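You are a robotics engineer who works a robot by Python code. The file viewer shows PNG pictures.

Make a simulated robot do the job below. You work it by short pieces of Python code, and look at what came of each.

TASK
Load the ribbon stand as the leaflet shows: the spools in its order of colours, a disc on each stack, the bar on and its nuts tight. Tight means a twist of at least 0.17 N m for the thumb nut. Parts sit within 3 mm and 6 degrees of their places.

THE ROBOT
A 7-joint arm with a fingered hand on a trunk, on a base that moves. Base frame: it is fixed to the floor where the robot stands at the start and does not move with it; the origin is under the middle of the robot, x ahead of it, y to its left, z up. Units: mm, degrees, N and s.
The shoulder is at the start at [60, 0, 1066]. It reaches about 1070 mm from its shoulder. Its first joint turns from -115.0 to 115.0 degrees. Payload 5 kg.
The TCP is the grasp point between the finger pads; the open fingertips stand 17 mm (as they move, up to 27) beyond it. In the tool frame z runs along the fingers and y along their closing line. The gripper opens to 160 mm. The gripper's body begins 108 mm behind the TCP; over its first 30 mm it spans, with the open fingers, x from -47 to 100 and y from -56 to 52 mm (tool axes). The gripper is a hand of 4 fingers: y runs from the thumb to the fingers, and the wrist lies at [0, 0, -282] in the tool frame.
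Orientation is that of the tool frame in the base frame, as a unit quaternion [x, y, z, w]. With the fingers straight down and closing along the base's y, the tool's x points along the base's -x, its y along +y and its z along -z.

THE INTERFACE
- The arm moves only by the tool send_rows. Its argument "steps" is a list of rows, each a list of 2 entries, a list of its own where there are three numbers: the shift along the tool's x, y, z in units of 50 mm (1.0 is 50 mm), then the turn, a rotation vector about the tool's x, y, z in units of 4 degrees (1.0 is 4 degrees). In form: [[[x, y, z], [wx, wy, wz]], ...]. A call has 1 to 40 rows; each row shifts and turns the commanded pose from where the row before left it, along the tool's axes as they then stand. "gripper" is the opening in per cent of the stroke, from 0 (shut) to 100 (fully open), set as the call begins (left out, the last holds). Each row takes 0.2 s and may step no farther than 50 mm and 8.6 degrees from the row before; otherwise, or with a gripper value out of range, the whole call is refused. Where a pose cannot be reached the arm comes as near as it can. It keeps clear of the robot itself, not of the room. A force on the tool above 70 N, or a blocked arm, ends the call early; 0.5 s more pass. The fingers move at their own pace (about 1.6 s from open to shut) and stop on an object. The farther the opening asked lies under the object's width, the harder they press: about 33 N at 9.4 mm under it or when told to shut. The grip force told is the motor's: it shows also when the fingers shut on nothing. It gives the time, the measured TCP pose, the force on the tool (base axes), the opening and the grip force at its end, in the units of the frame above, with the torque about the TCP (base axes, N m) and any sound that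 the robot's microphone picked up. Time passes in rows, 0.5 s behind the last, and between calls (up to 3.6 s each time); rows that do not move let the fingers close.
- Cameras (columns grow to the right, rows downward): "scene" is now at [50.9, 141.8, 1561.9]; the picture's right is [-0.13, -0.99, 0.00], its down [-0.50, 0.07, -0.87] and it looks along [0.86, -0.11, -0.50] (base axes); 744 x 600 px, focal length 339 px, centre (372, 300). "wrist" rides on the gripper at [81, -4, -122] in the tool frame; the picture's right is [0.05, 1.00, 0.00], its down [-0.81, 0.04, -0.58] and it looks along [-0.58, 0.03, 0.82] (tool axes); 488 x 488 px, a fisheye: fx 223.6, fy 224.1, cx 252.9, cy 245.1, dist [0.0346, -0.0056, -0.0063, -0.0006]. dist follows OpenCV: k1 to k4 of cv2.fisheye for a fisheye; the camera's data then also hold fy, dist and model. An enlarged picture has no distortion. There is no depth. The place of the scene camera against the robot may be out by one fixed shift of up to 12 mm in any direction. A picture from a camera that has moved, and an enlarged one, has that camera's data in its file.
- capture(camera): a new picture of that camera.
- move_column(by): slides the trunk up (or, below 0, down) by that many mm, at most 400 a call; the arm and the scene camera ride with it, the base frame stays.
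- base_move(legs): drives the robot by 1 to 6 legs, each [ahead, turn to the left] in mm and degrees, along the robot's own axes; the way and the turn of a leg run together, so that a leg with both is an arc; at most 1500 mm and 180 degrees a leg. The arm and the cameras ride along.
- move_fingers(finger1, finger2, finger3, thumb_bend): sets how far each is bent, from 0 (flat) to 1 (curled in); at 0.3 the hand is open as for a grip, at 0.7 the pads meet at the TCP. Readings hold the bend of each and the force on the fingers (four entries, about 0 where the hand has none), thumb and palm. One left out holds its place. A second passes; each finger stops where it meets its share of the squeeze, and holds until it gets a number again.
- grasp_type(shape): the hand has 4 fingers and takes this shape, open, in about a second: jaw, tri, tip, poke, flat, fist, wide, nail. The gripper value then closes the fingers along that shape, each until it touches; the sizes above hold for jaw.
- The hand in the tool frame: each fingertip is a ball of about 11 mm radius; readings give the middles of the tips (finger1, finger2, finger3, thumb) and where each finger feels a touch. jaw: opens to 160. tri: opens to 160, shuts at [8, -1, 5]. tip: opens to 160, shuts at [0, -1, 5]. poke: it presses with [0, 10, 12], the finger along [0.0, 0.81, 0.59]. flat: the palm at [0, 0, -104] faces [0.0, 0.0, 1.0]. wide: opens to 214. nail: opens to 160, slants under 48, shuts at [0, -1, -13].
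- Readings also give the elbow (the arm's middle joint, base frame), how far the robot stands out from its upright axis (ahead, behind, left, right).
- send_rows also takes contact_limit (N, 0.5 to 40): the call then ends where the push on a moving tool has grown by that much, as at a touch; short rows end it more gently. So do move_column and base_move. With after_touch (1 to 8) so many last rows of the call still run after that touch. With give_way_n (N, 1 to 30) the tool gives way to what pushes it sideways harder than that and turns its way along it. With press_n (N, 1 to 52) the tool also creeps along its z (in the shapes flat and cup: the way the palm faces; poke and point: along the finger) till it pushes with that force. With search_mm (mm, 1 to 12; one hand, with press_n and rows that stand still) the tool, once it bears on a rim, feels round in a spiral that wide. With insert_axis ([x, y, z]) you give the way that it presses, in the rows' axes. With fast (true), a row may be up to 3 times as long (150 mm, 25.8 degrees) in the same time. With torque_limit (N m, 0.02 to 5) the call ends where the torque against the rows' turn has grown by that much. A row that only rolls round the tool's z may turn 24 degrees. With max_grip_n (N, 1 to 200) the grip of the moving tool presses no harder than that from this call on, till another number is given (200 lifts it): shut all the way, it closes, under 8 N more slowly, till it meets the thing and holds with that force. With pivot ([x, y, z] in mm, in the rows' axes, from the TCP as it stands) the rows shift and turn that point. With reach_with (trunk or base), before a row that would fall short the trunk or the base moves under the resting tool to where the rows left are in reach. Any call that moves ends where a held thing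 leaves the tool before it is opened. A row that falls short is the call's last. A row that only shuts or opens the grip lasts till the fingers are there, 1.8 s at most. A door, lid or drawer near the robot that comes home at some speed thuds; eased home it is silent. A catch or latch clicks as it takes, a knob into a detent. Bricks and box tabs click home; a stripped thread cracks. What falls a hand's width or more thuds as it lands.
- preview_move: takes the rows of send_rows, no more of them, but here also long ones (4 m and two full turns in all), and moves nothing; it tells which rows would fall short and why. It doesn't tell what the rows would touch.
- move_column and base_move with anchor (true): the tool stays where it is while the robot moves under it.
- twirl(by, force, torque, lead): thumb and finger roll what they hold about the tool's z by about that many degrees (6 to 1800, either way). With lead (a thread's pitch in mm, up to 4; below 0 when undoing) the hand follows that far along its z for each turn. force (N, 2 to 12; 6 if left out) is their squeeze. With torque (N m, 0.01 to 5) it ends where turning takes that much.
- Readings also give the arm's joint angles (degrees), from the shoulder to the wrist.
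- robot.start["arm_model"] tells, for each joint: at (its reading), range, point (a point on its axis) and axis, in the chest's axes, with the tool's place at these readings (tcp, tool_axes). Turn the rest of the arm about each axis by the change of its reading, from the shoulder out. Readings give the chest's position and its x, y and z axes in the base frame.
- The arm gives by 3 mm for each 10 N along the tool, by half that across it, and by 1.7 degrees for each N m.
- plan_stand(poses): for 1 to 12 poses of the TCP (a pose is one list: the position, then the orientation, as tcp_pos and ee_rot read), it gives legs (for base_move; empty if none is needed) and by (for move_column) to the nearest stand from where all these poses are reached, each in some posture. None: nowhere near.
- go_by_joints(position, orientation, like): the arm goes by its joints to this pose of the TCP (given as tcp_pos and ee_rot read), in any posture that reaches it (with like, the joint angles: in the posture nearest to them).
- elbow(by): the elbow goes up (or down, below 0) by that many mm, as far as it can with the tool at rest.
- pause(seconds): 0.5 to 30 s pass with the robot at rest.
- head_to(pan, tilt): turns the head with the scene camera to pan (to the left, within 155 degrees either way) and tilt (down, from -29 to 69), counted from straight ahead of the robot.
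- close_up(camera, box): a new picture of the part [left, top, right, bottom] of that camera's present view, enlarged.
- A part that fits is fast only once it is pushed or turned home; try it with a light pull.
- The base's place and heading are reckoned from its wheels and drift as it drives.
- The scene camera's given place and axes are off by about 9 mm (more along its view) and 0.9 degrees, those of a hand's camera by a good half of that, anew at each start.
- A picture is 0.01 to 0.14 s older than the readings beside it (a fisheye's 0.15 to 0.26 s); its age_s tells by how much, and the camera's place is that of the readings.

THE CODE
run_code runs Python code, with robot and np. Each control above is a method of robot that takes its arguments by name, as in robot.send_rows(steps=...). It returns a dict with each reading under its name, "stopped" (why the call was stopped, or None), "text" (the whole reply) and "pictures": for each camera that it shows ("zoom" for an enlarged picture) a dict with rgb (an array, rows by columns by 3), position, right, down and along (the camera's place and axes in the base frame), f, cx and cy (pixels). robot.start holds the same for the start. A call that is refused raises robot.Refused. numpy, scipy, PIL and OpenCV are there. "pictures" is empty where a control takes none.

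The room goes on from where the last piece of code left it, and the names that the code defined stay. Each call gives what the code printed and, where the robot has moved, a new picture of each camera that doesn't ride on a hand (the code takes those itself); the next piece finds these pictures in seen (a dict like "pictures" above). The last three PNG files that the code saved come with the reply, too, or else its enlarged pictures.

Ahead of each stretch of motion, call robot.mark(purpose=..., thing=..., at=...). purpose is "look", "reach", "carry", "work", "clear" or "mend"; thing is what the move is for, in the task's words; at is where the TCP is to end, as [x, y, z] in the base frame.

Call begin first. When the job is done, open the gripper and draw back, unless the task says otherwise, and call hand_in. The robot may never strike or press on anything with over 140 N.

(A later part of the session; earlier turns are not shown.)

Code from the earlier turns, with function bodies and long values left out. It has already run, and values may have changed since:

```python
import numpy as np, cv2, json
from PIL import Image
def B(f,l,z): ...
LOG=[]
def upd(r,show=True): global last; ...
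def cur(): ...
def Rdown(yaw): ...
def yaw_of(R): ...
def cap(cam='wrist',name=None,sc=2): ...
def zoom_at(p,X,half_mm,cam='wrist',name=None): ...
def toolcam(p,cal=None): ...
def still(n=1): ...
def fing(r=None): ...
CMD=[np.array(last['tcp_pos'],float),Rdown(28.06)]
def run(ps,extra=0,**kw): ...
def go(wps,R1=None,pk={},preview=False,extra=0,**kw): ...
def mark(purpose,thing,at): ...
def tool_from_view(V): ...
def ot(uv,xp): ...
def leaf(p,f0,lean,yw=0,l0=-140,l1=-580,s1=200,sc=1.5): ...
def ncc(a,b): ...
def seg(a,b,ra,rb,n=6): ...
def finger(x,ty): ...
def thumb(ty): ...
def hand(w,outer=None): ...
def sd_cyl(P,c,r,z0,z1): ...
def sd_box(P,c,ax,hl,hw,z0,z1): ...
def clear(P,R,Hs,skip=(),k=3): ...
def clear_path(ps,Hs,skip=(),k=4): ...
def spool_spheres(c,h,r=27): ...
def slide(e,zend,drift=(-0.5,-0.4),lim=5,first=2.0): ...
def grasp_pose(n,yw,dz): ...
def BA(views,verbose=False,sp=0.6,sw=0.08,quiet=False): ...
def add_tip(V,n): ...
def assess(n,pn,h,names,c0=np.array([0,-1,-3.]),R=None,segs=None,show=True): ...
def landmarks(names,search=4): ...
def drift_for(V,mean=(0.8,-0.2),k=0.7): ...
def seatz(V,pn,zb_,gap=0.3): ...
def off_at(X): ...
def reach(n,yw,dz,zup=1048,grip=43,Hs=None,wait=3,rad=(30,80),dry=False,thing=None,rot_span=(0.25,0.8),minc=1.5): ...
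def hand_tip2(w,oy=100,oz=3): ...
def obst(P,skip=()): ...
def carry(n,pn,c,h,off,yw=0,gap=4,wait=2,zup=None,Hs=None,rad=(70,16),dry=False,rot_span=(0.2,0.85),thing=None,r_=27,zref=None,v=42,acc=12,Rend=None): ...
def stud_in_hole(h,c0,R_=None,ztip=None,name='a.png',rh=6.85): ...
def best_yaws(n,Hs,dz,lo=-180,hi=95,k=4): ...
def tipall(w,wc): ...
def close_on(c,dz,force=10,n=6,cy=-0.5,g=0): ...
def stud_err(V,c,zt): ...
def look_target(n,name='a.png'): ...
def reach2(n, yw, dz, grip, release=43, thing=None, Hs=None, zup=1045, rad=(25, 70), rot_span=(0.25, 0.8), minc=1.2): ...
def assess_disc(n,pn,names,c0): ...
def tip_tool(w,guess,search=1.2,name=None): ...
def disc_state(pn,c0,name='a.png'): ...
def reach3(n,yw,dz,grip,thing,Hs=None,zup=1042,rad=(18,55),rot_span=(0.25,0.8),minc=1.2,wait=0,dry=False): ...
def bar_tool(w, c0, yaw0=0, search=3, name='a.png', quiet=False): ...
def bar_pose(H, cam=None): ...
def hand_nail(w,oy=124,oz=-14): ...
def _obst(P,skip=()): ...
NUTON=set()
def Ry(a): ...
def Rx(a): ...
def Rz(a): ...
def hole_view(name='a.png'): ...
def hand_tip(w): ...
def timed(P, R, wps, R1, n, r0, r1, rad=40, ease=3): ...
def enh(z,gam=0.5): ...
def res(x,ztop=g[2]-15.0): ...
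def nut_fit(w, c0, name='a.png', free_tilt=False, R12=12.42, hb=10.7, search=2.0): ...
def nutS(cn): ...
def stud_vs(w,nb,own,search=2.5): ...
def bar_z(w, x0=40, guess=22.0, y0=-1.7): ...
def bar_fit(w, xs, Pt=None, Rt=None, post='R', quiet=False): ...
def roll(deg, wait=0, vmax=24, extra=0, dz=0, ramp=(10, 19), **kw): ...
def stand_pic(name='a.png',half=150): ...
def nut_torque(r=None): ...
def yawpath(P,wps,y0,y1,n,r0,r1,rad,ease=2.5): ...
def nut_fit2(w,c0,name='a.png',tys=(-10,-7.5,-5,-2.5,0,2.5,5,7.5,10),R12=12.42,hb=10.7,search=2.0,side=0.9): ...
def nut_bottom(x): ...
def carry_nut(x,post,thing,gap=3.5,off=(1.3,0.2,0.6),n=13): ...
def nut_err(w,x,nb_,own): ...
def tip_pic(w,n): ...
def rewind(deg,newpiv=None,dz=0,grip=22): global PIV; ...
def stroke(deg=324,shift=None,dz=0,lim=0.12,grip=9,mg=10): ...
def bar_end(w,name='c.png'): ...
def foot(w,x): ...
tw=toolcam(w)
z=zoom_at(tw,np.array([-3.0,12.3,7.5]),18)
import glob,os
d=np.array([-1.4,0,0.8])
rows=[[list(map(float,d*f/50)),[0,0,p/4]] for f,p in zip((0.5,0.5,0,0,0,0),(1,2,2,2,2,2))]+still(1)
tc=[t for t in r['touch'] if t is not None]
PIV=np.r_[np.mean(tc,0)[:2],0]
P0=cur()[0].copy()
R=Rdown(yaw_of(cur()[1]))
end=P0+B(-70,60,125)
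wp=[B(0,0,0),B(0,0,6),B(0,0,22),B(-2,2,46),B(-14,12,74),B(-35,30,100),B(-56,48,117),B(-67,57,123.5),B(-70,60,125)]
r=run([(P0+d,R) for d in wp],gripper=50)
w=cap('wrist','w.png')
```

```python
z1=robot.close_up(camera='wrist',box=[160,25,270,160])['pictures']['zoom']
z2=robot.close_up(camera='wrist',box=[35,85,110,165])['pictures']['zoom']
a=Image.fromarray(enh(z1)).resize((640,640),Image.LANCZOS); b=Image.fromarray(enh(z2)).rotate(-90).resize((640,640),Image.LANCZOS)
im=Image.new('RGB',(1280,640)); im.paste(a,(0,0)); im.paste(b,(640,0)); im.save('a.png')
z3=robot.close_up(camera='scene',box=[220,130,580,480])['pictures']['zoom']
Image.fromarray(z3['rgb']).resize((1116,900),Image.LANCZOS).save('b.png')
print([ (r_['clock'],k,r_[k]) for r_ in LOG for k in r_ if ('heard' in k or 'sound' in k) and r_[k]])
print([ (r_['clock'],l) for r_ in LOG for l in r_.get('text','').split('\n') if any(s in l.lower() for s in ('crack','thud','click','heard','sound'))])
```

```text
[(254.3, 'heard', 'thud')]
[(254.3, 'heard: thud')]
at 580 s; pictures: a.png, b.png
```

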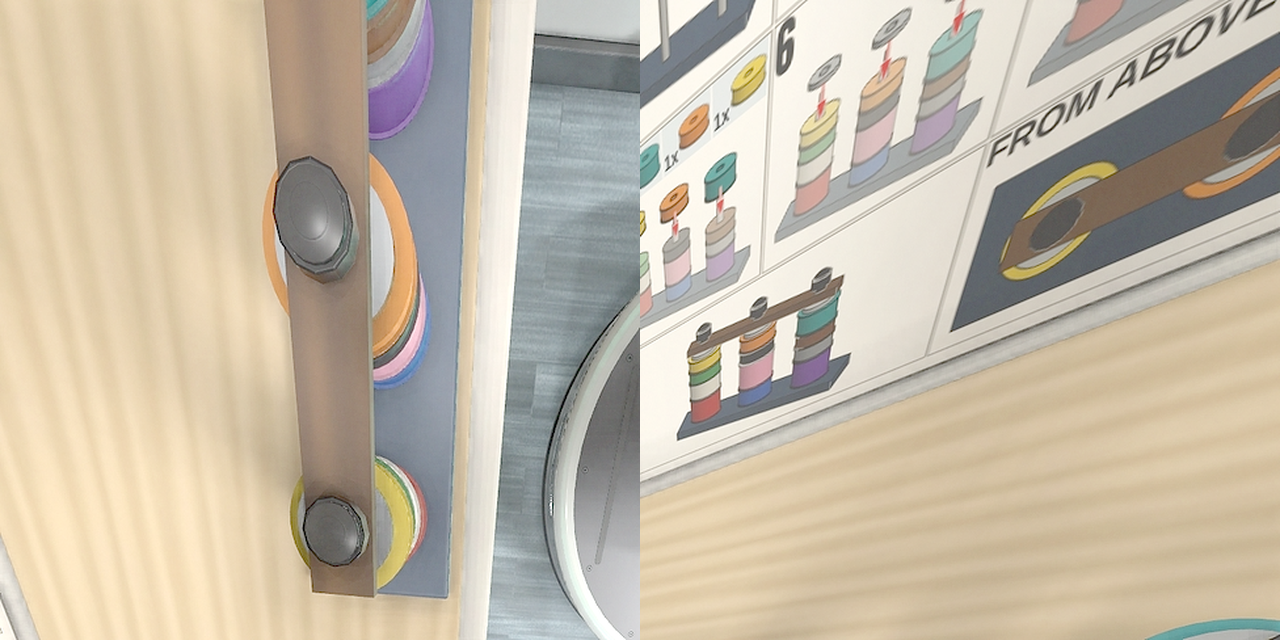

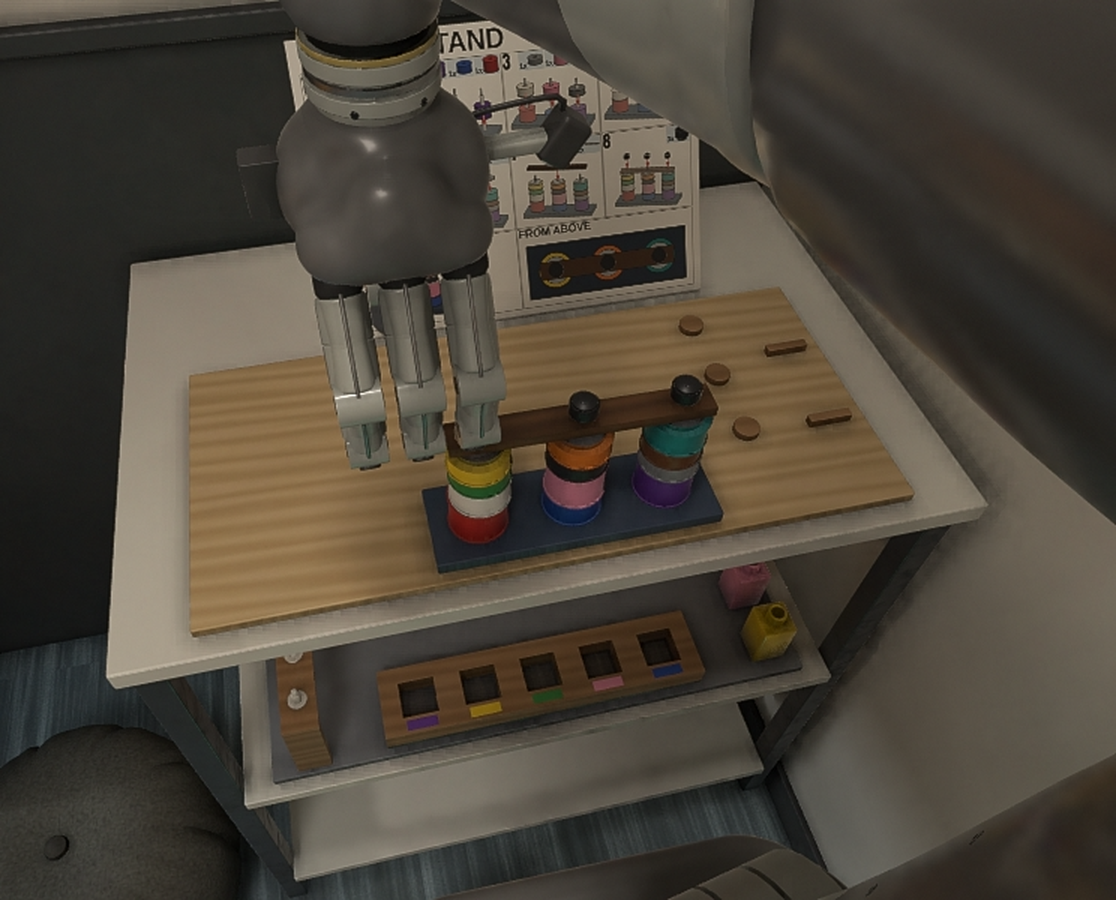

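Request:
hand_in()

```text
Handed in.
```

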